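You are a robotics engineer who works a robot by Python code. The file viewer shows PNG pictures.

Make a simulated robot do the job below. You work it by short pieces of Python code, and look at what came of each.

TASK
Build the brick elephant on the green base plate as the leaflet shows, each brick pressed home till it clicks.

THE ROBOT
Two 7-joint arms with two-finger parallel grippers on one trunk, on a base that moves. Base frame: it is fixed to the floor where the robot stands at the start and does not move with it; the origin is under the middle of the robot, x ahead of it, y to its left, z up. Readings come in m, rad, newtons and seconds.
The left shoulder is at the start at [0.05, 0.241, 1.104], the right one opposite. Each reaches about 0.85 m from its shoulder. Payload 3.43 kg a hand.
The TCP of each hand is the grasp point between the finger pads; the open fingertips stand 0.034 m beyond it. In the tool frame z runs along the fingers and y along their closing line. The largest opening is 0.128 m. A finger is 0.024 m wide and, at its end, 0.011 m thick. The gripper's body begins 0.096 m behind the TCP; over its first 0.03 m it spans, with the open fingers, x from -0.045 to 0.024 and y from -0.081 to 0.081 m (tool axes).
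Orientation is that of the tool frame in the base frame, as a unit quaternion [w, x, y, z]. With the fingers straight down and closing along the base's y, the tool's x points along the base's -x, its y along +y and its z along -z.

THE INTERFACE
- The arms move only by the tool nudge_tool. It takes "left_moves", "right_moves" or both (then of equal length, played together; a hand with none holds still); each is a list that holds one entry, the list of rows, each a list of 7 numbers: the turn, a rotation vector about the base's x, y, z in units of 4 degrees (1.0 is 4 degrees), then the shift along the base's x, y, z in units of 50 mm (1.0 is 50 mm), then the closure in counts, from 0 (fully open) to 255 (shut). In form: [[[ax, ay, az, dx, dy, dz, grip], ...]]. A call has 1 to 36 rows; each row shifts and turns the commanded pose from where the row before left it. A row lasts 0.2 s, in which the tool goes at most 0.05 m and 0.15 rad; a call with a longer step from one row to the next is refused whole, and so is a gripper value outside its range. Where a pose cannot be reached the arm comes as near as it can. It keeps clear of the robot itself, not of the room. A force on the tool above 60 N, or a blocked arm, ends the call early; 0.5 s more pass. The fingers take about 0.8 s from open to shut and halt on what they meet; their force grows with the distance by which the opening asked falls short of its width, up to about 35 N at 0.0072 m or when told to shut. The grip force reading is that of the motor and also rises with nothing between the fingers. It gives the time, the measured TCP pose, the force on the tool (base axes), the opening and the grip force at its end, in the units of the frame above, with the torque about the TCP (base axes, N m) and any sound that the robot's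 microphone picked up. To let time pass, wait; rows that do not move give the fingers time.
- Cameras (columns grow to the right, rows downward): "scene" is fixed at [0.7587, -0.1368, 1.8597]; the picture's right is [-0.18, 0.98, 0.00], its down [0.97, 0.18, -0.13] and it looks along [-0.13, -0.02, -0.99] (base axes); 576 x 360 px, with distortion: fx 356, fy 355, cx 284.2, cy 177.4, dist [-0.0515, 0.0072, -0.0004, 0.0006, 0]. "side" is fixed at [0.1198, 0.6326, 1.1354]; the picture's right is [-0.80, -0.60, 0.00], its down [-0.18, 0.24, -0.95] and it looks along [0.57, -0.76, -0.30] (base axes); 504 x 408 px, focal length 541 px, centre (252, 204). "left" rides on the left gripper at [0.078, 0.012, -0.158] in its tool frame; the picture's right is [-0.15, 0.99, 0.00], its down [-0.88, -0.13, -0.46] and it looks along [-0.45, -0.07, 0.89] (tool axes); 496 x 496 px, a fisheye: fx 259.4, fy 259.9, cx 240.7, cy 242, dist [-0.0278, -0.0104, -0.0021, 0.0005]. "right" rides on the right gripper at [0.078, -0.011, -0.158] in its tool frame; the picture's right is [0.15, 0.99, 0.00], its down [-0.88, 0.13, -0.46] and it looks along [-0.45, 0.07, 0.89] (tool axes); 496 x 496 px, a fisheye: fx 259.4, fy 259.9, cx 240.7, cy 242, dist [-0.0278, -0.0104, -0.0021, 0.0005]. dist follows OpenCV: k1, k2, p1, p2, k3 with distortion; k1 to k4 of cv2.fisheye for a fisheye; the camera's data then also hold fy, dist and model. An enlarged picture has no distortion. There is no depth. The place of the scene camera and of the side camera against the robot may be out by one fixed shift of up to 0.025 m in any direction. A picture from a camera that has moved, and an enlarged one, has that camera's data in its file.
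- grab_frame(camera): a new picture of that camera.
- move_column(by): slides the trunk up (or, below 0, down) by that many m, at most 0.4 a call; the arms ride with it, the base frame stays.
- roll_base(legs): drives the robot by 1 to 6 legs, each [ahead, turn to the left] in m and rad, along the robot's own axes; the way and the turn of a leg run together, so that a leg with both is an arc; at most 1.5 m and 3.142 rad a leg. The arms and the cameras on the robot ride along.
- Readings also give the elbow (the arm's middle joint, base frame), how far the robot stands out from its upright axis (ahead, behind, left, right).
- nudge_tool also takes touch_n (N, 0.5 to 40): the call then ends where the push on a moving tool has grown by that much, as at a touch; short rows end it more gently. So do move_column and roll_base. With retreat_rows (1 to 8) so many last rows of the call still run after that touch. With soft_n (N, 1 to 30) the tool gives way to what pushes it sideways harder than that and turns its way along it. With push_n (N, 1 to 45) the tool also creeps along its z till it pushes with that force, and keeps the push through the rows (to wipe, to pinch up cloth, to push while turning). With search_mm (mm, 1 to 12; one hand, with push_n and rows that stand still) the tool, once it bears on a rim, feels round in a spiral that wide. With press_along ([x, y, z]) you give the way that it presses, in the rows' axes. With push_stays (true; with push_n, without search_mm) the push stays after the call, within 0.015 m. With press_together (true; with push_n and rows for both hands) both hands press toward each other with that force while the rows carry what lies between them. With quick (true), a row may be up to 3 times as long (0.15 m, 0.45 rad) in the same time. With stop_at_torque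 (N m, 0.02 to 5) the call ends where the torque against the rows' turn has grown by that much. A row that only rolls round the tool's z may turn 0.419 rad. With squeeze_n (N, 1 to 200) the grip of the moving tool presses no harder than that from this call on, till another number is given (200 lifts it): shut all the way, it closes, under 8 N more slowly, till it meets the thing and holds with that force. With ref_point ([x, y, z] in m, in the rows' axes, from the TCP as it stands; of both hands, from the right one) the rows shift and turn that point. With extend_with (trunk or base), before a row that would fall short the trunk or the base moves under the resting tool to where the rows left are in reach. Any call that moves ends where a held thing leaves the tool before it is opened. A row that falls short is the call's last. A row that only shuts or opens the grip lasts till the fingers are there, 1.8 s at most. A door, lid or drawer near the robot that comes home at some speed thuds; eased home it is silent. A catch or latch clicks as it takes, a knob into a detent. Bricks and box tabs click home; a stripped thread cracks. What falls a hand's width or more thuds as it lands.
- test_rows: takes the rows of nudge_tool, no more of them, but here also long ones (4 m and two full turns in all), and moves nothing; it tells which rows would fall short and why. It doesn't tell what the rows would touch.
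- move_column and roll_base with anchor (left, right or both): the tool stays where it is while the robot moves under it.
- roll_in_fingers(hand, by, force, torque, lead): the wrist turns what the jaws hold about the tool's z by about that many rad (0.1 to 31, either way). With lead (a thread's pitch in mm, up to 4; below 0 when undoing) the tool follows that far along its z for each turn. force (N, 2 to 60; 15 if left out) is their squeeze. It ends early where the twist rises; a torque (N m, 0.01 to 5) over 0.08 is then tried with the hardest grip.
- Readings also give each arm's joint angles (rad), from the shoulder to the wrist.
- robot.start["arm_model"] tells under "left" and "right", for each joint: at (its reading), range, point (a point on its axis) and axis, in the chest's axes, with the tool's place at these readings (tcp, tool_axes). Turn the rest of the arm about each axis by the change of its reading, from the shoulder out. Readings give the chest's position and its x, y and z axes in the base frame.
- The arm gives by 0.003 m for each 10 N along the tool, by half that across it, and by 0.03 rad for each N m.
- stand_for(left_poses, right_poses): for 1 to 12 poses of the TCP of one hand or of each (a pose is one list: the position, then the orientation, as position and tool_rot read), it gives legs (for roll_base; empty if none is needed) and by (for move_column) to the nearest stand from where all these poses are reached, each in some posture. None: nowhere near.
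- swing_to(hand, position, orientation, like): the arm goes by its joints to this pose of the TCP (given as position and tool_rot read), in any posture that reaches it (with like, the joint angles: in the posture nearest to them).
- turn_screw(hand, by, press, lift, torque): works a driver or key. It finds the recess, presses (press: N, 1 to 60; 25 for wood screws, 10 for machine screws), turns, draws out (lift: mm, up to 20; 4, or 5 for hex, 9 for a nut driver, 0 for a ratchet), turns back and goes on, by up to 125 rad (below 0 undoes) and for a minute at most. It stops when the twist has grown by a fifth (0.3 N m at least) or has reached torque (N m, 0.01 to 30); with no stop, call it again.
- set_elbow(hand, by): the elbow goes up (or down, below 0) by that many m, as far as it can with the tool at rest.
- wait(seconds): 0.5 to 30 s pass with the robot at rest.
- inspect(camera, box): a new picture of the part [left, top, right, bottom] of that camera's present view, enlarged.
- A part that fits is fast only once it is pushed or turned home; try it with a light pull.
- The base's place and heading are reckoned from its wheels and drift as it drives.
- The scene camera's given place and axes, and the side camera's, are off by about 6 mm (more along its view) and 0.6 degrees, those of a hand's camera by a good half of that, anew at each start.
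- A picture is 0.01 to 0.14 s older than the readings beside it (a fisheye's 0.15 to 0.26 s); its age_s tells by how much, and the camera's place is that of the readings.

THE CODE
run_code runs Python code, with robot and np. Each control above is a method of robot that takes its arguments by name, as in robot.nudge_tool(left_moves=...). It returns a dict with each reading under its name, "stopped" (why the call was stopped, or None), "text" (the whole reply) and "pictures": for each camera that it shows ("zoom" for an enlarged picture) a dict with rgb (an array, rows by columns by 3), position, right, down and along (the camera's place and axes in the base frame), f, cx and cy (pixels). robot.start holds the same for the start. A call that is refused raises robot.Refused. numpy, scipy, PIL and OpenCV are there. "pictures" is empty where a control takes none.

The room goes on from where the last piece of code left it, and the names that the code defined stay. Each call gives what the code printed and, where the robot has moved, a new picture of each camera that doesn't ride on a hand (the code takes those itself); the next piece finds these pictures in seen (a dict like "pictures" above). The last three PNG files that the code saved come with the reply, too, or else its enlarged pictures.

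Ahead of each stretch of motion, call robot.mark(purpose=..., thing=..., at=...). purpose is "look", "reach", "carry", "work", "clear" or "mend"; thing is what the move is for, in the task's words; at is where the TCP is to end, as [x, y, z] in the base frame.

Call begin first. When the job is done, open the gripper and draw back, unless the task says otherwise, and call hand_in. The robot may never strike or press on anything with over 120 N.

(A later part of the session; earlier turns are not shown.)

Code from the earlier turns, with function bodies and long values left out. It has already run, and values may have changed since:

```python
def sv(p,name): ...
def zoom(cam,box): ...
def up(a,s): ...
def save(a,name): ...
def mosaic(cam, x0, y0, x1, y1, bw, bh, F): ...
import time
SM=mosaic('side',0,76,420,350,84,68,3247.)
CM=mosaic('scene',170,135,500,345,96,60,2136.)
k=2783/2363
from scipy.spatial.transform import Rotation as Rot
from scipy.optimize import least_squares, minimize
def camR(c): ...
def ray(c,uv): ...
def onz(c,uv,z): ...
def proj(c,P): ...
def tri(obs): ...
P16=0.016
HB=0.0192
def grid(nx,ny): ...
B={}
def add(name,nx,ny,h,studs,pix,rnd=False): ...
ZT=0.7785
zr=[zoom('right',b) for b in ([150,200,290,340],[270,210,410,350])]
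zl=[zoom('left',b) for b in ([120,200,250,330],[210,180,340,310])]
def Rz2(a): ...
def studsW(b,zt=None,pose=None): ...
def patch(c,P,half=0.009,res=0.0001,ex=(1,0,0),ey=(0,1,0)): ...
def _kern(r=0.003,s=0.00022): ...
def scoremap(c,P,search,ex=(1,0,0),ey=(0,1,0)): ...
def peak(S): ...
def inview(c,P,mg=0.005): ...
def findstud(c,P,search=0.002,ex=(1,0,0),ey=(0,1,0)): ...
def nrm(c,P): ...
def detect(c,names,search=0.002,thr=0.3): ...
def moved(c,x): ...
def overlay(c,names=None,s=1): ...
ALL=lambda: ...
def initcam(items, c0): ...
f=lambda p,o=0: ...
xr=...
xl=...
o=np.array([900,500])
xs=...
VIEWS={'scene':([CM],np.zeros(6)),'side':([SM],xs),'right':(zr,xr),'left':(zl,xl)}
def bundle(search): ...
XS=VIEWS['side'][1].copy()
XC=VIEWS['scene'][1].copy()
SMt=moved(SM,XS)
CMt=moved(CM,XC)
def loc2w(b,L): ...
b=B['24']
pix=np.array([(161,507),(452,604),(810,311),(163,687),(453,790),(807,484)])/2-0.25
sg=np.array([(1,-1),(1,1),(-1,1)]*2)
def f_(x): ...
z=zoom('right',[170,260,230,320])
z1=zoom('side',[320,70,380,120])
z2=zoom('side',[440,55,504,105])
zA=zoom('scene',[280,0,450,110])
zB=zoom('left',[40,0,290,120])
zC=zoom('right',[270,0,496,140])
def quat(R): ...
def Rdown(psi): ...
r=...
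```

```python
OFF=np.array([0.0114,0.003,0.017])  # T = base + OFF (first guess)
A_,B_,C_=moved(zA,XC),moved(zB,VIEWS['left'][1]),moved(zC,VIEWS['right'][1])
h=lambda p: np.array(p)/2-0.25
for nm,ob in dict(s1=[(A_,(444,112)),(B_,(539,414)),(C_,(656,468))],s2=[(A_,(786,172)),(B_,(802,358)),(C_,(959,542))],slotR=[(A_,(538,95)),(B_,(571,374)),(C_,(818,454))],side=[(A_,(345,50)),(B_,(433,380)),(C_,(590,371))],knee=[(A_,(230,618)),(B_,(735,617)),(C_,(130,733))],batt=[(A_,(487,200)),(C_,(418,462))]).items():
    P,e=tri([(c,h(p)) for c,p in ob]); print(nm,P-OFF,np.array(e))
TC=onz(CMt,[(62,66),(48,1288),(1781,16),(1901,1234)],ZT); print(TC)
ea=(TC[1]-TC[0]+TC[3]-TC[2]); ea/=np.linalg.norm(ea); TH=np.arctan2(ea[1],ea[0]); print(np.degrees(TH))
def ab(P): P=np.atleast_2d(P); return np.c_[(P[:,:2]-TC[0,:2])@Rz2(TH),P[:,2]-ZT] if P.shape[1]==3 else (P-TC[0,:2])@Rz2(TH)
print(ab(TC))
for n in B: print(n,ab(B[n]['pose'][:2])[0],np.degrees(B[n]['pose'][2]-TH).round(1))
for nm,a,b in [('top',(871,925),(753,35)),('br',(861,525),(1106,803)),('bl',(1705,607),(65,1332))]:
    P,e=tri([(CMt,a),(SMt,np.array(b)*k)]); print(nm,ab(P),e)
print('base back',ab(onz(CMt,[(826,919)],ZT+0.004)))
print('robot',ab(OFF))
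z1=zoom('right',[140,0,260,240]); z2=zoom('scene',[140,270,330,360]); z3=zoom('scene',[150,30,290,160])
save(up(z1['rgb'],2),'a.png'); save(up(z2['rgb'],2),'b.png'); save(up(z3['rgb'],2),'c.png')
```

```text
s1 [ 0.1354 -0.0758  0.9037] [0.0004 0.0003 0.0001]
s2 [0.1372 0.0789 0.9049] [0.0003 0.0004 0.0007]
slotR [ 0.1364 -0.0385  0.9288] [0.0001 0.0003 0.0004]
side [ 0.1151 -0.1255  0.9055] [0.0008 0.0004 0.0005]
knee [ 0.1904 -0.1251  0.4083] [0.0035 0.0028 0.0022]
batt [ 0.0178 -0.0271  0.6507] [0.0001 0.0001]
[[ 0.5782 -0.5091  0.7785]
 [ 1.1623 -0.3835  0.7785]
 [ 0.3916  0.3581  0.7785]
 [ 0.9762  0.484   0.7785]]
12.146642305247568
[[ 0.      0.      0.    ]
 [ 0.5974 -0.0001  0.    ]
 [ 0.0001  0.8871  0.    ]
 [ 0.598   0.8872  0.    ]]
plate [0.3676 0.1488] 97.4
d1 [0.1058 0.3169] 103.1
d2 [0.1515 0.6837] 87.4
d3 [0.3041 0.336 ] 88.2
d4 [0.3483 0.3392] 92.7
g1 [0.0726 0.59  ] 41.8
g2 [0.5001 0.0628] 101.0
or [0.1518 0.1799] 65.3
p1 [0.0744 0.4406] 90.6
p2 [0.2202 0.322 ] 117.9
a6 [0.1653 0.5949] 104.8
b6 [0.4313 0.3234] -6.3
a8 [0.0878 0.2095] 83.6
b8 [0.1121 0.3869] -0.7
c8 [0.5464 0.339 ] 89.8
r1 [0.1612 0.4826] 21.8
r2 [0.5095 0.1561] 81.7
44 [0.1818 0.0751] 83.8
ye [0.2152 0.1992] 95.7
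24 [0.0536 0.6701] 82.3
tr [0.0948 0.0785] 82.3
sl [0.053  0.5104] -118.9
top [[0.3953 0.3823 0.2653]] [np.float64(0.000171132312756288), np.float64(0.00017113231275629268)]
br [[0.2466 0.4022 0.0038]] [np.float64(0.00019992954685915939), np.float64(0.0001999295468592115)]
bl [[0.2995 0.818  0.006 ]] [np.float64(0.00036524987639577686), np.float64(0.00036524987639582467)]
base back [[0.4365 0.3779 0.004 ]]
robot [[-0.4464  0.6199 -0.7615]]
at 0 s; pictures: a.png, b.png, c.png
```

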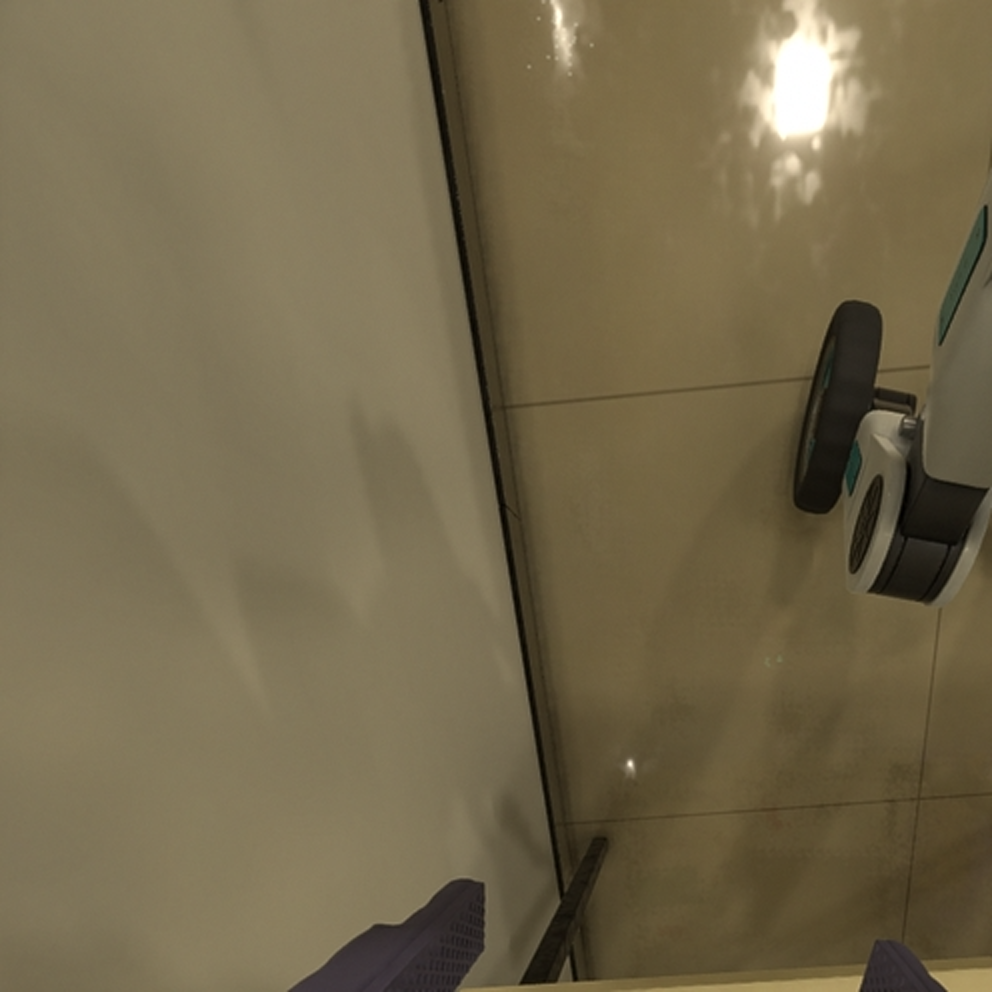

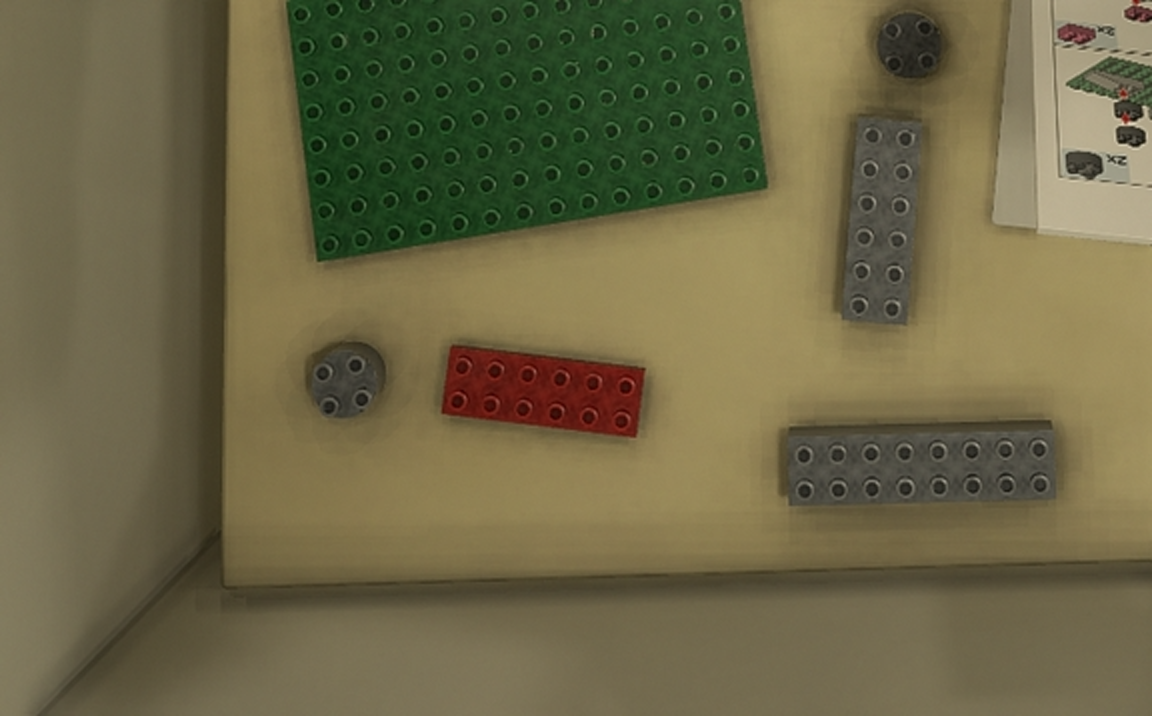

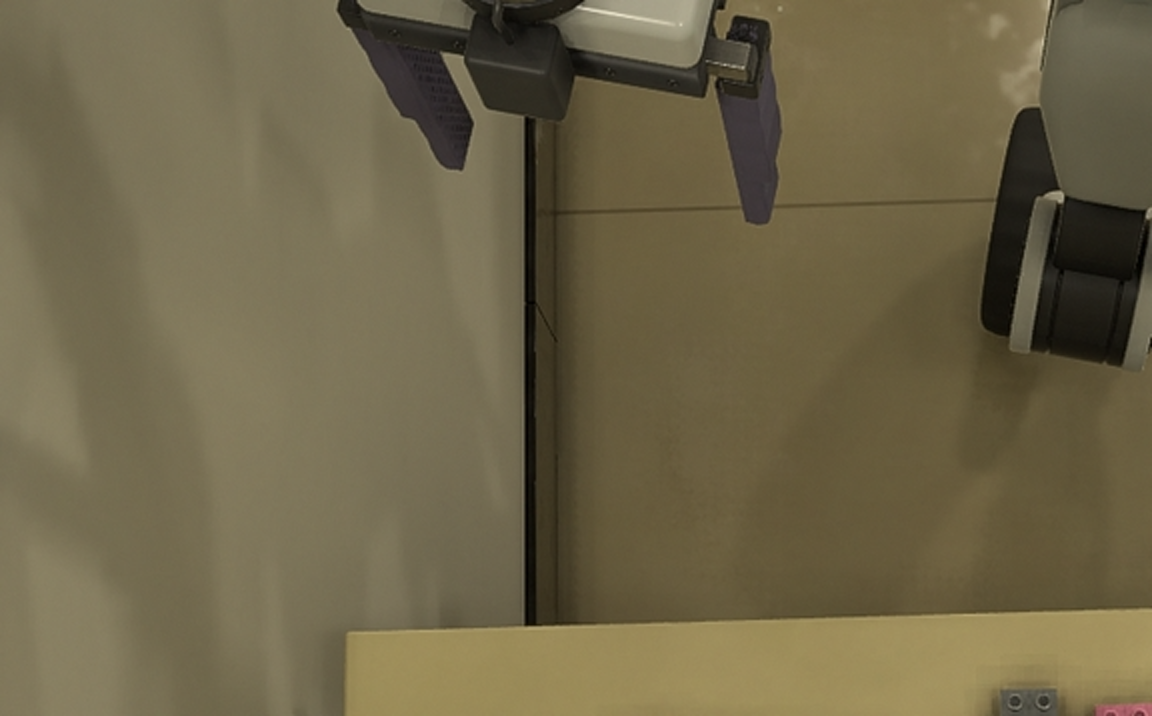

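```python
def plane(c,p,q): n=np.cross(ray(c,p)[0],ray(c,q)[0]); n/=np.linalg.norm(n); return n,n@np.array(c['position'])
n1,d1=plane(moved(z2,XC),h((220,533)),h((35,712))); n2,d2=plane(SMt,np.array((897,5))*k,np.array((905,350))*k)
P=np.linalg.solve(np.array([n1,n2,[0,0,1]]),[d1,d2,0.9]); print('corner',ab(P))
n1,d1=plane(moved(z3,XC),h((525,130)),h((526,620))); n2,d2=plane(moved(z1,VIEWS['right'][1]),h((419,0)),h((556,890)))
P=np.linalg.solve(np.array([n1,n2,[1,0,0]]),[d1,d2,0.3]); print('baseboard',ab(P))
print('floor edge',ab(onz(moved(z3,XC),[h((556,140)),h((557,620))],0.017)))
AM=robot.start['arm_model']
def fk(side,q):
    m=AM[side]; R=np.eye(3); t=np.zeros(3); pts=[]; axs=[]
    for i in range(7):
        p=R@np.array(m['point'][i])+t; a=R@np.array(m['axis'][i]); a/=np.linalg.norm(a); pts.append(p); axs.append(a)
        Q=Rot.from_rotvec(a*(q[i]-m['at'][i])).as_matrix(); R=Q@R; t=Q@(t-p)+p
    return R@np.array(m['tcp'])+t,R@np.array(m['tool_axes']).T,np.array(pts),np.array(axs)
p,R,pts,axs=fk('right',AM['right']['at']); print(p,R,pts)
print(np.linalg.norm(pts[3]-pts[1]),np.linalg.norm(pts[5]-pts[3]))
for e in (0.035,0.5,1,1.5,2.5):
    q=np.array(AM['right']['at']); q[3]=e; _,_,pts,_=fk('right',q); print(e,np.linalg.norm(pts[5]-pts[1]))
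print(fk('right',np.zeros(7))[2], fk('right',np.zeros(7))[1])
```

```text
corner [[ 0.6076 -0.0436  0.1215]]
baseboard [[-0.2512  0.1552  0.2521]]
floor edge [[-0.6863 -0.0267 -0.7615]
 [-0.189  -0.0274 -0.7615]]
[ 0.387  -0.3525 -0.0496] [[-1.      0.0003  0.0001]
 [ 0.0003  1.     -0.0001]
 [-0.0001 -0.0001 -1.    ]] [[ 0.05   -0.1768  0.    ]
 [ 0.05   -0.2412  0.    ]
 [ 0.0638 -0.3147  0.0552]
 [ 0.1151 -0.4809  0.1865]
 [ 0.2075 -0.4492  0.1947]
 [ 0.3869 -0.3525  0.1864]
 [ 0.3869 -0.3525  0.1314]]
0.3106064229857457 0.30060241183330516
0.035 0.6105030571858717
0.5 0.6008457996341067
1 0.5544490031210453
1.5 0.4735933071528452
2.5 0.23050366482364723
[[ 0.05   -0.1768  0.    ]
 [ 0.05   -0.2412  0.    ]
 [ 0.05   -0.2412 -0.093 ]
 [ 0.07   -0.2413 -0.31  ]
 [ 0.05   -0.2413 -0.4059]
 [ 0.05   -0.2412 -0.6099]
 [ 0.05   -0.2413 -0.6649]] [[-1.     -0.0001 -0.0001]
 [-0.0001  1.      0.    ]
 [ 0.0001  0.     -1.    ]]
at 0 s; pictures: none, as the robot has not moved
```

```python
def q2R(q): return Rot.from_quat([q[1],q[2],q[3],q[0]]).as_matrix()
S0=robot.start
def row(p0,R0,p1,R1,g):
    return list(np.degrees(Rot.from_matrix(R1@R0.T).as_rotvec())/4)+list((np.array(p1)-p0)/0.05)+[g]
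p0=np.array(S0['right_position']);R0=q2R(S0['right_tool_rot'])
for P,ps in [((0.25,-0.1,0.81),0),((0.22,0.0,0.81),0),((0.22,0.12,0.81),0),((0.26,0.15,0.81),0),((0.26,-0.3,0.81),0),((0.63,-0.35,0.81),0)]:
    t=time.time()
    r=robot.test_rows(right_moves=[[row(p0,R0,P,Rdown(ps),0)]]); print(P,{k_:v for k_,v in r.items() if k_!='pictures'},time.time()-t)
print('hip disc',[ (y,(lambda d,p:(p+d*((y+OFF[1]-p[1])/d[1]))-OFF)(ray(C_,h((310,160)))[0],C_['position'])) for y in (-0.16,-0.18,-0.2)])
zA2=zoom('scene',[290,0,370,50]); zC2=zoom('right',[290,0,410,120]); zL=zoom('left',[50,0,200,70])
save(up(zA2['rgb'],2),'a.png'); save(up(zC2['rgb'],2),'c.png')
z=zoom('side',[200,0,504,130]); save(up(z['rgb'],2),'b.png')
```

```text
(0.25, -0.1, 0.81) {'stopped': None, 'text': 'right hand would fall short: row 1 (row 1: joint 1, 2 at its end (1 is at the shoulder); short by 0.04 m and 0.0 rad; another posture of the arm reaches the last pose; with extend_with the robot looks for a place from which the rows are in reach)', 'right hand would fall short': 'row 1 (row 1: joint 1, 2 at its end (1 is at the shoulder); short by 0.04 m and 0.0 rad; another posture of the arm reaches the last pose; with extend_with the robot looks for a place from which the rows are in reach)'} 0.35309886932373047
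(0.22, 0.0, 0.81) {'stopped': None, 'text': 'right hand would fall short: row 1 (row 1: joint 1, 2 at its end (1 is at the shoulder); short by 0.139 m and 0.0 rad; no clear posture reaches the last pose from here; it does with the base -0.2 m ahead and 0.0 to the left; it does with the tool turned by [-0.192, 0.192, 0.0] rad about the base axes; with extend_with the robot looks for a place from which the rows are in reach)', 'right hand would fall short': 'row 1 (row 1: joint 1, 2 at its end (1 is at the shoulder); short by 0.139 m and 0.0 rad; no clear posture reaches the last pose from here; it does with the base -0.2 m ahead and 0.0 to the left; it does with the tool turned by [-0.192, 0.192, 0.0] rad about the base axes; with extend_with the robot looks for a place from which the rows are in reach)'} 0.45872926712036133
(0.22, 0.12, 0.81) {'stopped': None, 'text': 'right hand would fall short: row 1 (row 1: joint 1, 2 at its end (1 is at the shoulder); short by 0.257 m and 0.0 rad; the last pose is in reach with the trunk moved by -0.25 m; with extend_with the robot looks for a place from which the rows are in reach)', 'right hand would fall short': 'row 1 (row 1: joint 1, 2 at its end (1 is at the shoulder); short by 0.257 m and 0.0 rad; the last pose is in reach with the trunk moved by -0.25 m; with extend_with the robot looks for a place from which the rows are in reach)'} 0.5946075916290283
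(0.26, 0.15, 0.81) {'stopped': None, 'text': 'right hand would fall short: row 1 (row 1: joint 1, 2 at its end (1 is at the shoulder); short by 0.282 m and 0.0 rad; another posture of the arm reaches the last pose; with extend_with the robot looks for a place from which the rows are in reach)', 'right hand would fall short': 'row 1 (row 1: joint 1, 2 at its end (1 is at the shoulder); short by 0.282 m and 0.0 rad; another posture of the arm reaches the last pose; with extend_with the robot looks for a place from which the rows are in reach)'} 0.3578360080718994
(0.26, -0.3, 0.81) {'stopped': None, 'text': 'every row is in reach', 'every row is in reach': ''} 0.16841435432434082
(0.63, -0.35, 0.81) {'stopped': None, 'text': 'right hand would fall short: row 1 (row 1: joint 1, 2 at its end (1 is at the shoulder); short by 0.071 m and 0.0 rad; another posture of the arm reaches the last pose; with extend_with the robot looks for a place from which the rows are in reach)', 'right hand would fall short': 'row 1 (row 1: joint 1, 2 at its end (1 is at the shoulder); short by 0.071 m and 0.0 rad; another posture of the arm reaches the last pose; with extend_with the robot looks for a place from which the rows are in reach)'} 0.2769448757171631
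hip disc [(-0.16, array([-0.1436, -0.16  ,  0.5932])), (-0.18, array([-0.0997, -0.18  ,  0.6535])), (-0.2, array([-0.0558, -0.2   ,  0.7138]))]
at 0 s; pictures: scene, side, a.png, c.png, b.png
```

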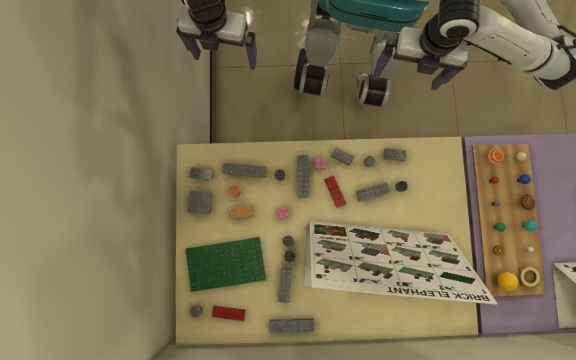

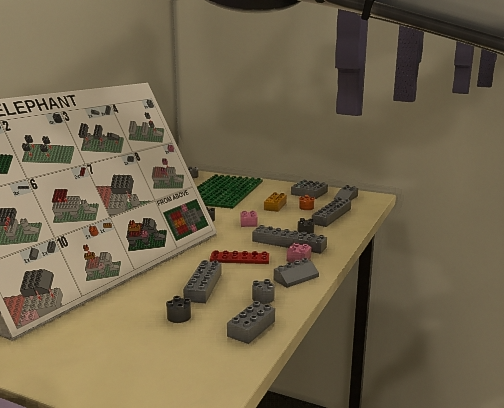

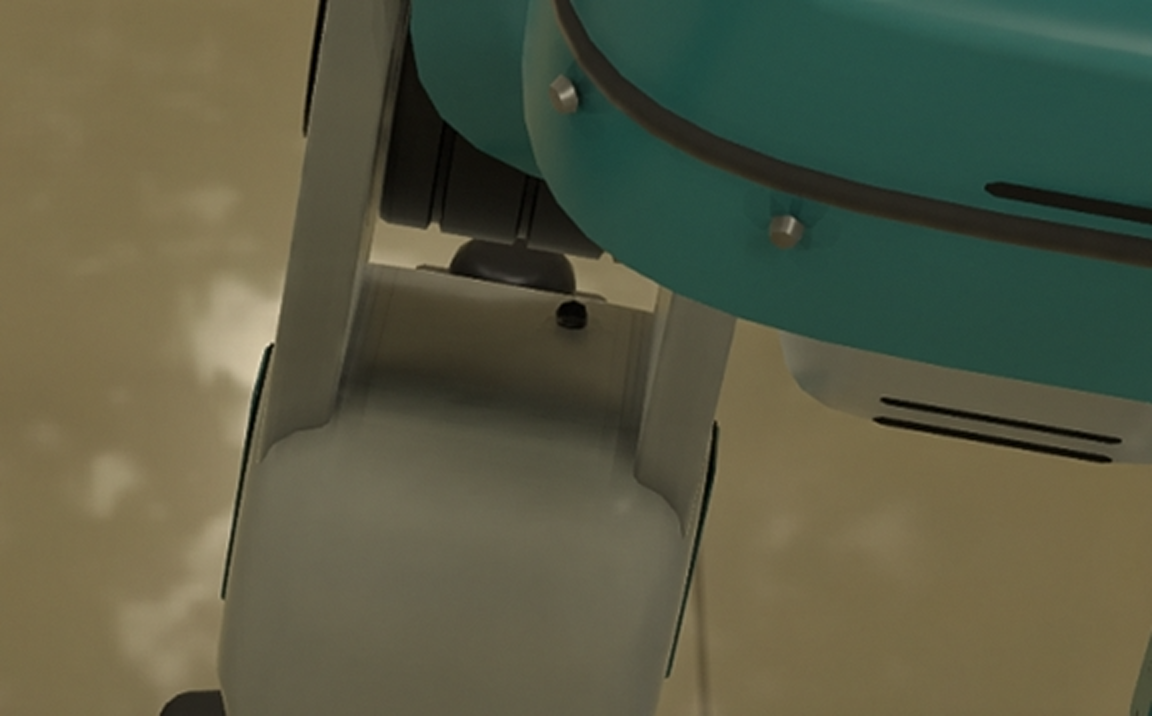

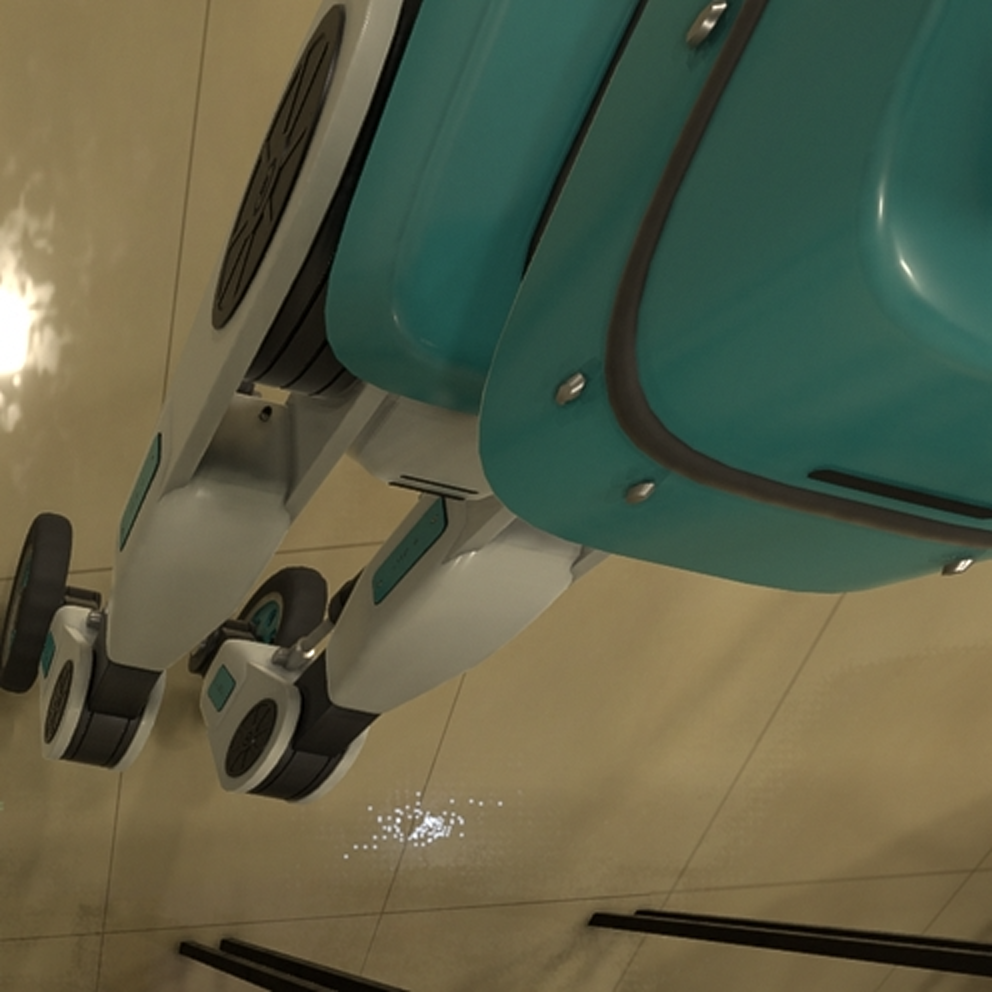

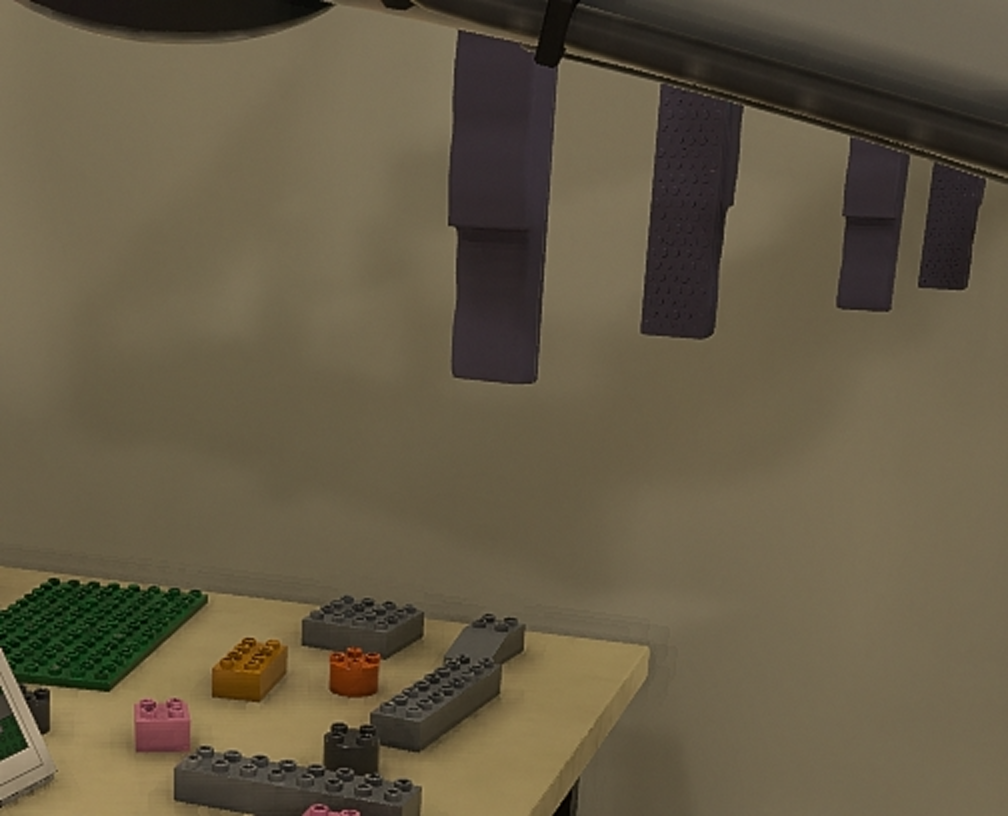

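```python
P,e=tri([(moved(zA2,XC),h((571,315))),(moved(zC2,VIEWS['right'][1]),h((265,413)))]); print('thigh hole',P-OFF,e)
P,e=tri([(moved(zA2,XC),h((273,345))),(moved(zC2,VIEWS['right'][1]),h((160,434)))]); print('thigh plate top',P-OFF,e)
hR=zoom('scene',[160,0,280,75]); hL=zoom('scene',[360,0,500,90])
save(up(hR['rgb'],2.5),'a.png'); save(up(hL['rgb'],2.5),'b.png')
z=zoom('scene',[420,0,576,100]); save(up(z['rgb'],2),'c.png')
```

```text
thigh hole [-0.0436 -0.1085  0.5763] [np.float64(5.4341575481284026e-05), np.float64(5.434157548134995e-05)]
thigh plate top [-0.0232 -0.1881  0.5709] [np.float64(3.1945998642675003e-05), np.float64(3.194599864290209e-05)]
at 0 s; pictures: a.png, b.png, c.png
```

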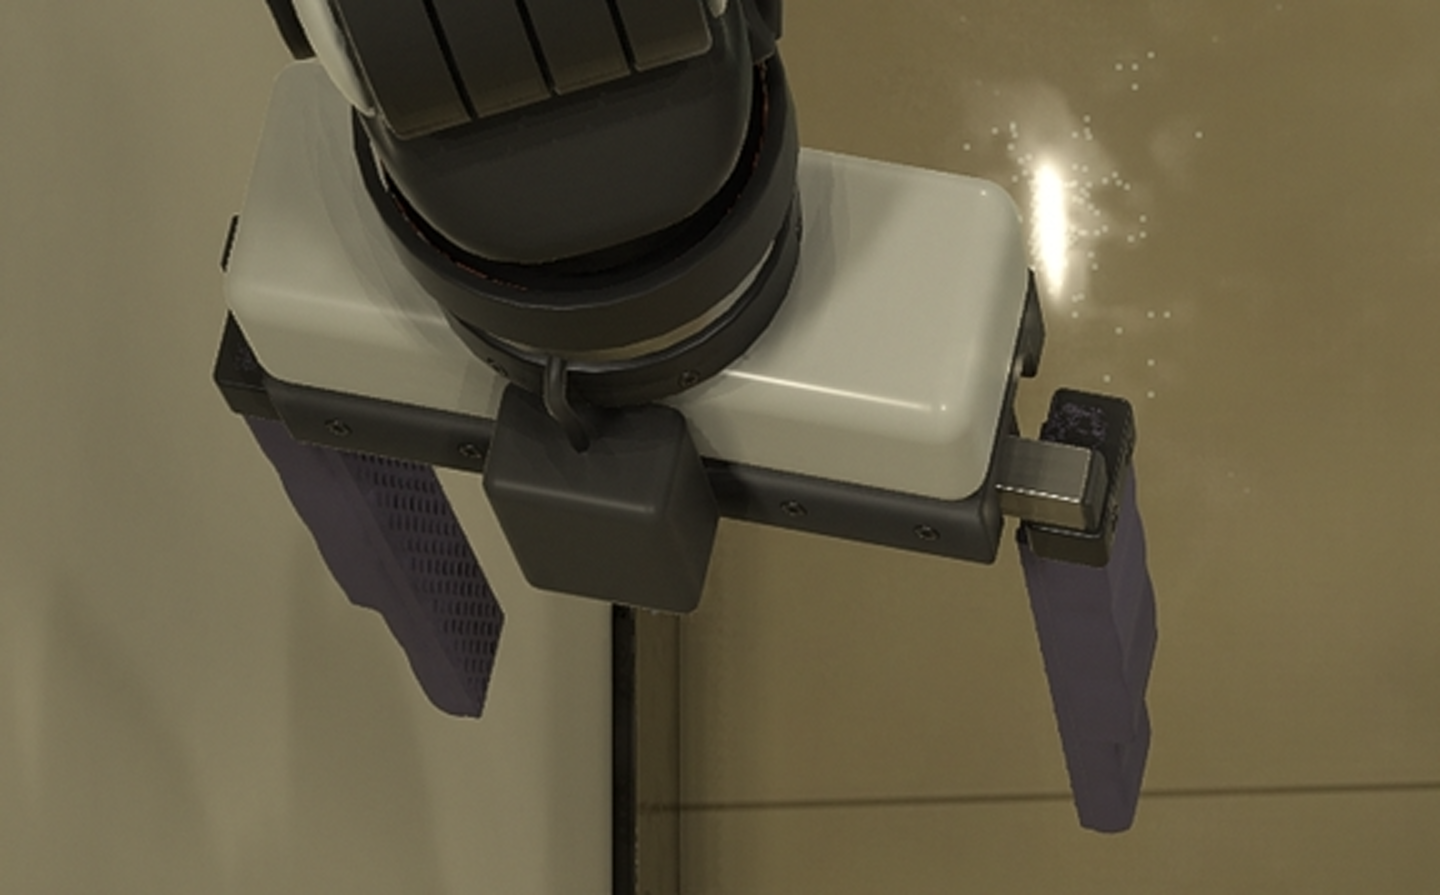

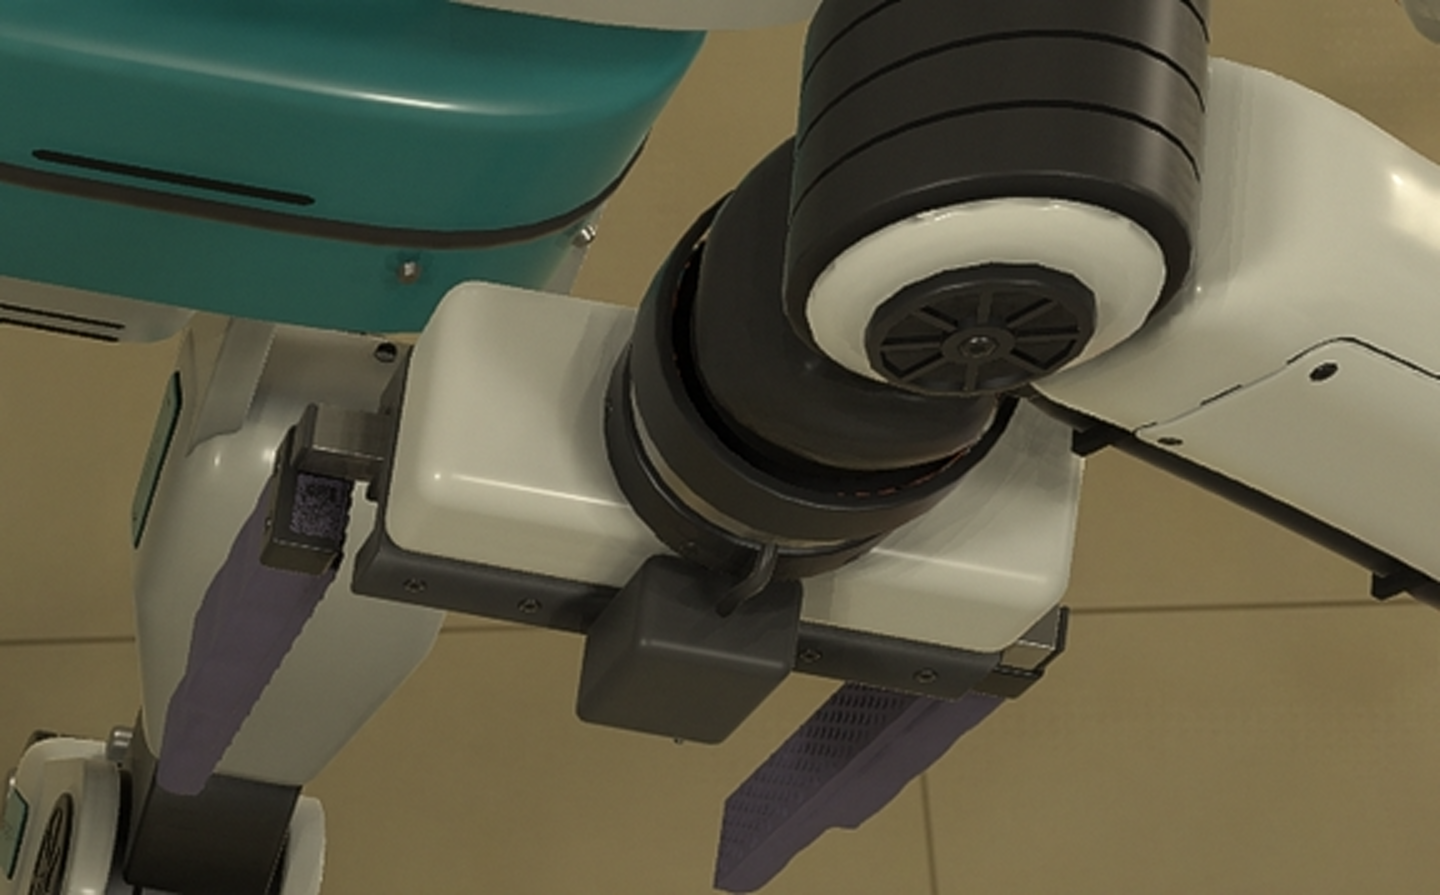

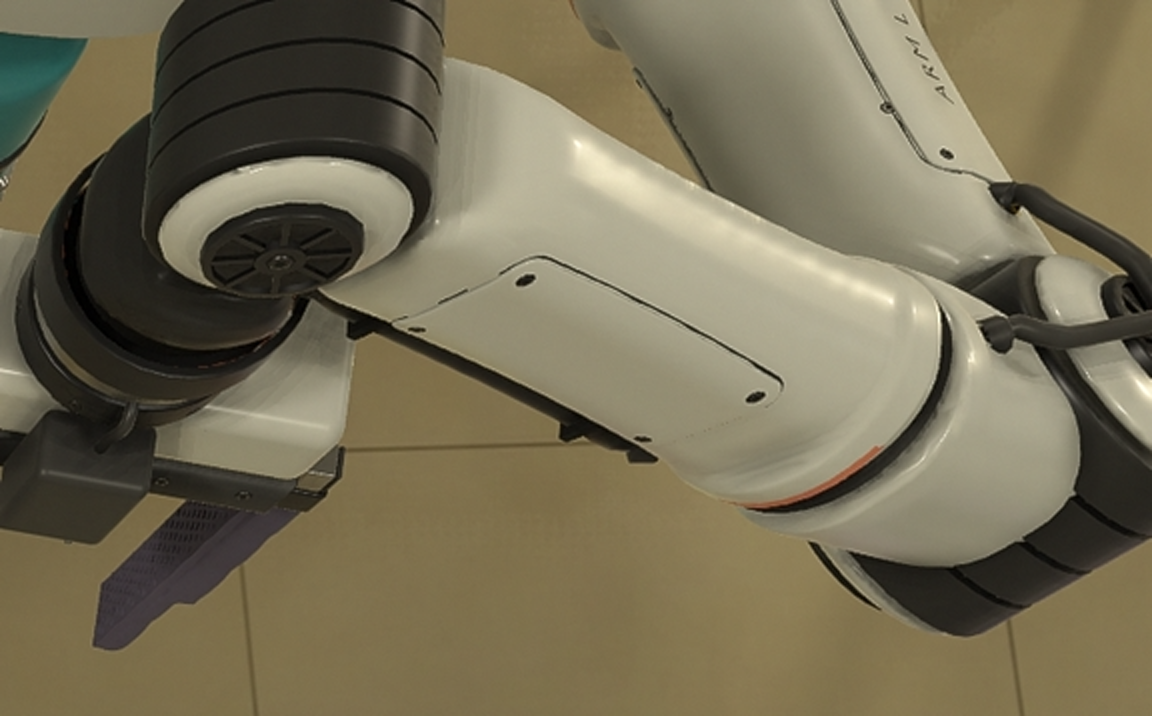

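```python
def tocam(c,p,R):
    d=dict(c); d['position']=R.T@(np.array(c['position'])-p); 
    for k_ in('right','down','along'): d[k_]=R.T@np.array(c[k_])
    return d
cR=tocam(moved(hR,XC),np.array(S0['right_position'])+OFF,q2R(S0['right_tool_rot'])); cL=tocam(moved(hL,XC),np.array(S0['left_position'])+OFF,q2R(S0['left_tool_rot']))
g=lambda p:np.array(p)/2.5-0.3
for nm,a,b in [('box bot -y',(532,584),(579,718)),('box bot +y',(692,610),(722,741)),('box top -y',(487,478),(605,640)),('box top+y',(668,505),(780,665)),('screw1',(338,427),(414,584)),('screw4',(926,531),(924,676)),('white top +y front',(965,425),(1050,592)),('white top -y front',(232,290),(405,478)),('tip -y',(482,716),(197,794)),('tip +y',(1082,826),(716,887)),('carrier -y',(232,408),(262,561)),('ring screw',(495,366),(692,548))]:
    P,e=tri([(cR,g(a)),(cL,g(b))]); print(nm,P,round(e[0],4))
# radii at wrist
cLb=moved(hL,XC)
for nm,a,b,P in [('wrist6 dia',(790,230),(1200,200),np.array(S0['left_position'])+OFF+[0.03,0,0.236]),('wrist7 dia',(628,370),(1012,430),np.array(S0['left_position'])+OFF+[0,0,0.165])]:
    d=np.linalg.norm(P-cLb['position']); print(nm,np.arccos(ray(cLb,g(a))[0]@ray(cLb,g(b))[0])*d)
print('hub',onz(cLb,[g((978,346))],S0['left_position'][2]+OFF[2]+0.236)-OFF-S0['left_position'])
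zc=moved(z,XC); print('elbow pts',onz(zc,[h((965,635)),h((820,545))],1.14+OFF[2])-OFF,S0['left_elbow'])
```

```text
box bot -y [-0.0417 -0.0146 -0.103 ] 0.0011
box bot +y [-0.0421  0.0147 -0.1045] 0.0011
box top -y [-0.0355 -0.0185 -0.1256] 0.0016
box top+y [-0.0375  0.0148 -0.1312] 0.0016
screw1 [-0.0209 -0.0533 -0.1067] 0.001
screw4 [-0.0217  0.0531 -0.1073] 0.0013
white top +y front [-0.0169  0.063  -0.1377] 0.001
white top -y front [-0.0143 -0.0653 -0.135 ] 0.0012
tip -y [-0.0089 -0.0642  0.0324] 0.0011
tip +y [-0.0106  0.0655  0.0304] 0.0009
carrier -y [-0.0106 -0.0811 -0.0866] 0.001
ring screw [-0.0282 -0.0124 -0.1513] 0.0011
wrist6 dia 0.061472750331988436
wrist7 dia 0.07009373512260447
hub [[0.034  0.0024 0.236 ]]
elbow pts [[0.3698 0.3718 1.14  ]
 [0.3488 0.3257 1.14  ]] [0.3319, 0.3487, 1.1788]
at 0 s; pictures: none, as the robot has not moved
```

```python
for s in('right','left'):
    p,R,pts,axs=fk(s,np.zeros(7)); print(s,p,'\n',axs.round(3),'\n',pts[3],R.round(3))
for s in('right','left'):
    p,R,pts,axs=fk(s,S0[s+'_joint angles']); print(p+S0['chest position'],S0[s+'_position'])
```

```text
right [ 0.0501 -0.2412 -0.8459] 
 [[ 0. -1.  0.]
 [-1.  0.  0.]
 [-0. -0. -1.]
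 [-0. -1.  0.]
 [-0. -0. -1.]
 [-0. -1.  0.]
 [-0.  0. -1.]] 
 [ 0.07   -0.2413 -0.31  ] [[-1. -0. -0.]
 [-0.  1.  0.]
 [ 0.  0. -1.]]
left [ 0.05    0.2412 -0.8459] 
 [[ 0. -1.  0.]
 [ 1.  0. -0.]
 [ 0.  0.  1.]
 [ 0. -1.  0.]
 [ 0. -0.  1.]
 [ 0. -1.  0.]
 [ 0.  0.  1.]] 
 [ 0.07    0.2412 -0.31  ] [[-1. -0. -0.]
 [-0.  1. -0.]
 [ 0. -0. -1.]]
[ 0.3869 -0.3513  1.0548] [0.3864, -0.3523, 1.0549]
[0.3638 0.0805 1.0717] [0.3637, 0.0796, 1.0725]
at 0 s; pictures: none, as the robot has not moved
```

```python
RY=lambda a:np.array([[np.cos(a),0,np.sin(a)],[0,1,0],[-np.sin(a),0,np.cos(a)]])
RX=lambda a:np.array([[1,0,0],[0,np.cos(a),-np.sin(a)],[0,np.sin(a),np.cos(a)]])
RZ=lambda a:np.array([[np.cos(a),-np.sin(a),0],[np.sin(a),np.cos(a),0],[0,0,1]])
D0=np.diag([-1.,1,-1]); SH=np.array([0.05,-0.2412,0]); E0=np.array([0.02,0,-0.31]); F0=np.array([-0.02,0,-0.3]); LIM=np.array(AM['right']['range'])
rad=np.radians; deg=np.degrees
def Rhand(psi,tilt=0): # heading psi of tool -x; tilt>0: wrist leans to the camera side
    return RZ(psi)@RY(-tilt)@D0
def ik(p,R,sw,neg=True):
    W=p-0.236*R[:,2]-SH; L=np.linalg.norm(W); l1,l2=np.linalg.norm(E0),np.linalg.norm(F0)
    c=(L*L-l1*l1-l2*l2)/(2*l1*l2)
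    if abs(c)>1: return None
    q4=np.arccos(c)+np.arctan2(.02,.31)+np.arctan2(.02,.3)
    W0=E0+RY(-q4)@F0; w0=W0/L; e0=E0-w0*(E0@w0); e0/=np.linalg.norm(e0)
    w=W/L; dn=np.array([0,0,-1.])+w*w[2]; dn/=np.linalg.norm(dn); out=np.cross(dn,w); e=np.cos(sw)*dn+np.sin(sw)*out
    Rs=np.c_[w,e,np.cross(w,e)]@np.c_[w0,e0,np.cross(w0,e0)].T
    b=np.arcsin(-Rs[1,2]); a=np.arctan2(Rs[0,2],Rs[2,2]); c=np.arctan2(Rs[1,0],Rs[1,1])
    q1=(-a+1.2)%(2*np.pi)-1.2
    M=(Rs@RY(-q4)).T@R@D0
    be=np.arccos(np.clip(M[2,2],-1,1)); al=np.arctan2(M[1,2],M[0,2]); ga=np.arctan2(M[2,1],-M[2,0])
    if not neg: be=-be; al=(al+2*np.pi)%(2*np.pi)-np.pi; ga=(ga+2*np.pi)%(2*np.pi)-np.pi
    return np.array([q1,-b,-c,q4,-al,-be,-ga])
def fkr(q):
    Rs=RY(-q[0])@RX(-q[1])@RZ(-q[2]); E=SH+Rs@E0; Rf=Rs@RY(-q[3]); W=E+Rf@F0
    R=Rf@RZ(-q[4])@RY(-q[5])@RZ(-q[6])@D0
    return W+0.236*R[:,2],R,E,W
q=ik(np.array([0.45,-0.3,-0.25]),Rhand(0.2,0.1),rad(100)); print(q,fkr(q)[0],fk('right',q)[0],fkr(q)[2],np.abs(fk('right',q)[1]-Rhand(0.2,0.1)).max())
def handspheres(w=0.05):
    L=[]
    for y in np.linspace(-0.05,0.05,5):
        for z in(-0.118,-0.128): L.append([0,y,z,0.028])
    for s in(-1,1):
        for z in np.linspace(0.022,-0.10,7): L.append([0,s*(w/2+0.007),z,0.0145])
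    L+= [[-0.028,0,-0.115,0.024],[0,0,-0.165,0.038],[0,0,-0.2,0.038],[0,0,-0.236,0.048],[0.078,-0.011,-0.162,0.025],[0.045,-0.005,-0.165,0.02]]
    return np.array(L)
LF0=np.array([0.2466,0.4022,0.0038]); LFu=np.array([0.053,0.416,0]); LFv=np.array([0.3953,0.3823,0.2653])-LF0
def dleaf(P):
    d=P-LF0; s=np.clip(d@LFu/(LFu@LFu),0,1); t=np.clip(d@LFv/(LFv@LFv),0,1)
    return np.linalg.norm(d-s[:,None]*LFu-t[:,None]*LFv,axis=1)
def dbox(P,lo,hi): return np.linalg.norm(np.maximum(np.maximum(lo-P,P-hi),0),axis=1)
ZTAB=0.7615
def clear(q,stand,w=0.05):
    # stand: a,b,heading,chest height over table
    p,R,E,W=fkr(q); H=handspheres(w); P=p+H[:,:3]@R.T; r=H[:,3]
    t=np.linspace(0,1,7)[:,None]; A=np.vstack([E+(W-E)*t,SH+(E-SH)*t[2:]]); ra=np.r_[0.06,0.05,[0.042]*5,[0.05]*5]
    Pc=np.vstack([P,A]); r=np.r_[r,ra]
    body=(dbox(Pc[:-5],np.array([-0.1,-0.12,-0.22]),np.array([0.12,0.12,0.2]))-0.03-r[:-5]).min()
    Pt=Pc@RZ(stand[2]).T+[stand[0],stand[1],stand[3]]
    return dict(wall=(Pt[:,1]+0.04-r).min(),back=(0.607-Pt[:,0]-r).min(),leaf=(dleaf(Pt)-r).min(),body=body,table=(Pt[len(P):,2]-ra).min())
def toChest(p,R,stand): return RZ(-stand[2])@(p-[stand[0],stand[1],stand[3]]),RZ(-stand[2])@R
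def feas(p,R,stand,w=0.05,sws=range(0,150,10)):
    pc,Rc=toChest(p,R,stand); ok=[]
    for sw in sws:
        q=ik(pc,Rc,rad(sw))
        if q is None: return []
        if min((q-LIM[:,0]).min(),(LIM[:,1]-q).min())<0.05 or q[3]<0.4: continue
        c=clear(q,stand,w)
        if min(c.values())>0.008: ok.append(sw)
    return ok
TB={n:np.r_[ab(B[n]['pose'][:2])[0],B[n]['pose'][2]-TH] for n in B}
def UV(U,V,lvl=0,PL=None):
    PL=TB['plate'] if PL is None else PL
    return np.r_[PL[:2]+Rz2(PL[2]+np.pi)@np.array([U-7,V-4])*P16,0.0064+lvl*HB]
def tcp(P,R,tip): return np.array([P[0],P[1],(P[2] if len(P)>2 else 0)+tip])-0.034*R[:,2]
def rng(o): return f'{o[0]}-{o[-1]}' if o else '--'
PICK={'d1':(13,0),'d2':(87.4,0),'d3':(-2,12),'d4':(-87,-15),'a6':(14.8+90-180,0),'b6':(-6.3,0),'tr':(-97.7,0),'g1':(41.8,0),'g2':(11,12),'a8':(-96.4,0),'b8':(-0.7,0),'c8':(0,14),'r1':(-68.2,0),'r2':(-8.3,0),'44':(-6.2,0),'p1':(0.6,0),'p2':(27.9,0),'24':(-7.7,0),'sl':(-28.9,0),'ye':(5.7,0),'or':(-24.7,0)}
PLC={'legN':(2,2,0,7.4),'legF':(7,6,0,7.4),'tr':(12,4,0,-82.6),'g':(11,4,2,7.4),'8F':(4.5,6,2,-82.6),'red':(5,4,3,-82.6),'earF':(8,7,3,7.4),'sl':(11,4,4,-82.6),'or':(4,4,4.4,7.4)}
def report(stand):
    o=[]
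    for n,(ps,tl) in PICK.items():
        R=Rhand(rad(ps),rad(tl)); o.append(n+':'+rng(feas(tcp(TB[n][:2],R,0.007),R,stand))+'/'+rng(feas(tcp(TB[n][:2],R,0.05),R,stand)))
    print(stand); print('  ',' '.join(o)); o=[]
    for n,(U,V,l,ps) in PLC.items():
        R=Rhand(rad(ps)); o.append(n+':'+rng(feas(tcp(UV(U,V,l),R,0.007),R,stand)))
    print('  ',' '.join(o))
for st in [(-0.2,0.56,rad(10),0.3425),(-0.2,0.56,rad(10),0.42),(-0.2,0.56,rad(10),0.465),(-0.11,0.575,rad(10),0.42),(-0.11,0.575,rad(10),0.465),(-0.17,0.53,rad(20),0.465)]: report(st)
```

```text
[ 1.8214  1.0813 -1.9288  1.9208  1.5758 -1.3222  0.6253] [ 0.45 -0.3  -0.25] [ 0.45 -0.3  -0.25] [ 0.2089 -0.506   0.0334] 0.0001325305899371465
(-0.2, 0.56, np.float64(0.17453292519943295), 0.3425)
   d1:--/-- d2:50-140/60-140 d3:50-120/60-110 d4:40-120/50-120 a6:60-140/140-140 b6:30-130/40-130 tr:60-70/70-70 g1:60-140/70-140 g2:--/-- a8:--/-- b8:--/-- c8:10-140/0-140 r1:60-130/70-140 r2:--/-- 44:60-80/70-70 p1:--/-- p2:60-110/70-110 24:60-140/70-140 sl:--/-- ye:60-90/70-90 or:60-80/70-70
   legN:60-110 legF:30-120 tr:20-120 g:40-120 8F:50-120 red:60-110 earF:40-120 sl:50-110 or:60-110
(-0.2, 0.56, np.float64(0.17453292519943295), 0.42)
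   d1:50-110/-- d2:30-140/50-140 d3:0-120/40-120 d4:20-130/30-120 a6:40-70/50-60 b6:0-130/0-130 tr:50-80/60-80 g1:50-140/60-140 g2:--/-- a8:50-90/60-80 b8:50-120/60-120 c8:--/0-140 r1:50-110/60-130 r2:--/-- 44:40-90/50-80 p1:50-120/-- p2:50-120/60-110 24:40-130/50-140 sl:--/-- ye:50-110/60-100 or:50-90/60-80
   legN:30-120 legF:0-130 tr:0-130 g:0-130 8F:20-130 red:40-120 earF:0-130 sl:30-120 or:50-120
(-0.2, 0.56, np.float64(0.17453292519943295), 0.465)
   d1:30-110/50-110 d2:20-140/30-140 d3:0-120/0-120 d4:0-130/20-130 a6:20-70/40-70 b6:0-140/0-130 tr:30-90/50-80 g1:30-140/50-140 g2:--/-- a8:30-90/50-90 b8:30-120/50-120 c8:--/-- r1:30-110/50-110 r2:--/-- 44:20-90/40-90 p1:30-120/50-120 p2:30-120/50-120 24:30-130/40-130 sl:30-120/-- ye:30-120/50-110 or:30-100/50-90
   legN:0-130 legF:0-140 tr:0-140 g:0-130 8F:0-130 red:20-120 earF:0-130 sl:0-130 or:40-120
(-0.11, 0.575, np.float64(0.17453292519943295), 0.42)
   d1:--/-- d2:40-140/50-140 d3:20-110/50-110 d4:30-120/40-110 a6:90-140/90-140 b6:30-130/50-120 tr:50-70/60-70 g1:--/-- g2:0-130/0-130 a8:--/-- b8:--/-- c8:10-130/10-130 r1:50-130/60-130 r2:0-140/0-130 44:50-80/60-80 p1:--/-- p2:50-110/60-100 24:--/-- sl:--/-- ye:50-90/60-90 or:50-80/60-80
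   legN:50-110 legF:30-120 tr:20-120 g:40-110 8F:50-110 red:50-100 earF:50-110 sl:50-100 or:60-100
(-0.11, 0.575, np.float64(0.17453292519943295), 0.465)
   d1:--/-- d2:20-130/40-140 d3:0-120/20-110 d4:20-120/30-120 a6:30-140/90-140 b6:0-130/30-130 tr:30-80/50-70 g1:--/-- g2:0-140/0-130 a8:20-80/-- b8:--/-- c8:10-130/10-130 r1:30-120/50-130 r2:0-140/0-140 44:30-90/50-80 p1:--/-- p2:30-110/50-110 24:--/-- sl:--/-- ye:30-100/50-90 or:30-90/50-80
   legN:30-120 legF:0-120 tr:0-120 g:20-120 8F:30-120 red:40-110 earF:30-120 sl:40-110 or:50-110
(-0.17, 0.53, np.float64(0.3490658503988659), 0.465)
   d1:--/-- d2:10-140/40-140 d3:0-120/20-110 d4:10-120/30-120 a6:30-130/110-140 b6:0-130/20-130 tr:30-80/50-70 g1:30-140/-- g2:0-140/0-130 a8:20-80/-- b8:20-110/-- c8:10-140/0-130 r1:30-70/50-130 r2:0-140/0-140 44:30-90/50-80 p1:--/-- p2:30-110/50-110 24:30-130/40-130 sl:--/-- ye:30-80/50-80 or:30-90/50-80
   legN:30-120 legF:0-120 tr:0-120 g:20-110 8F:30-120 red:40-110 earF:20-120 sl:40-100 or:50-100
at 0 s; pictures: none, as the robot has not moved
```

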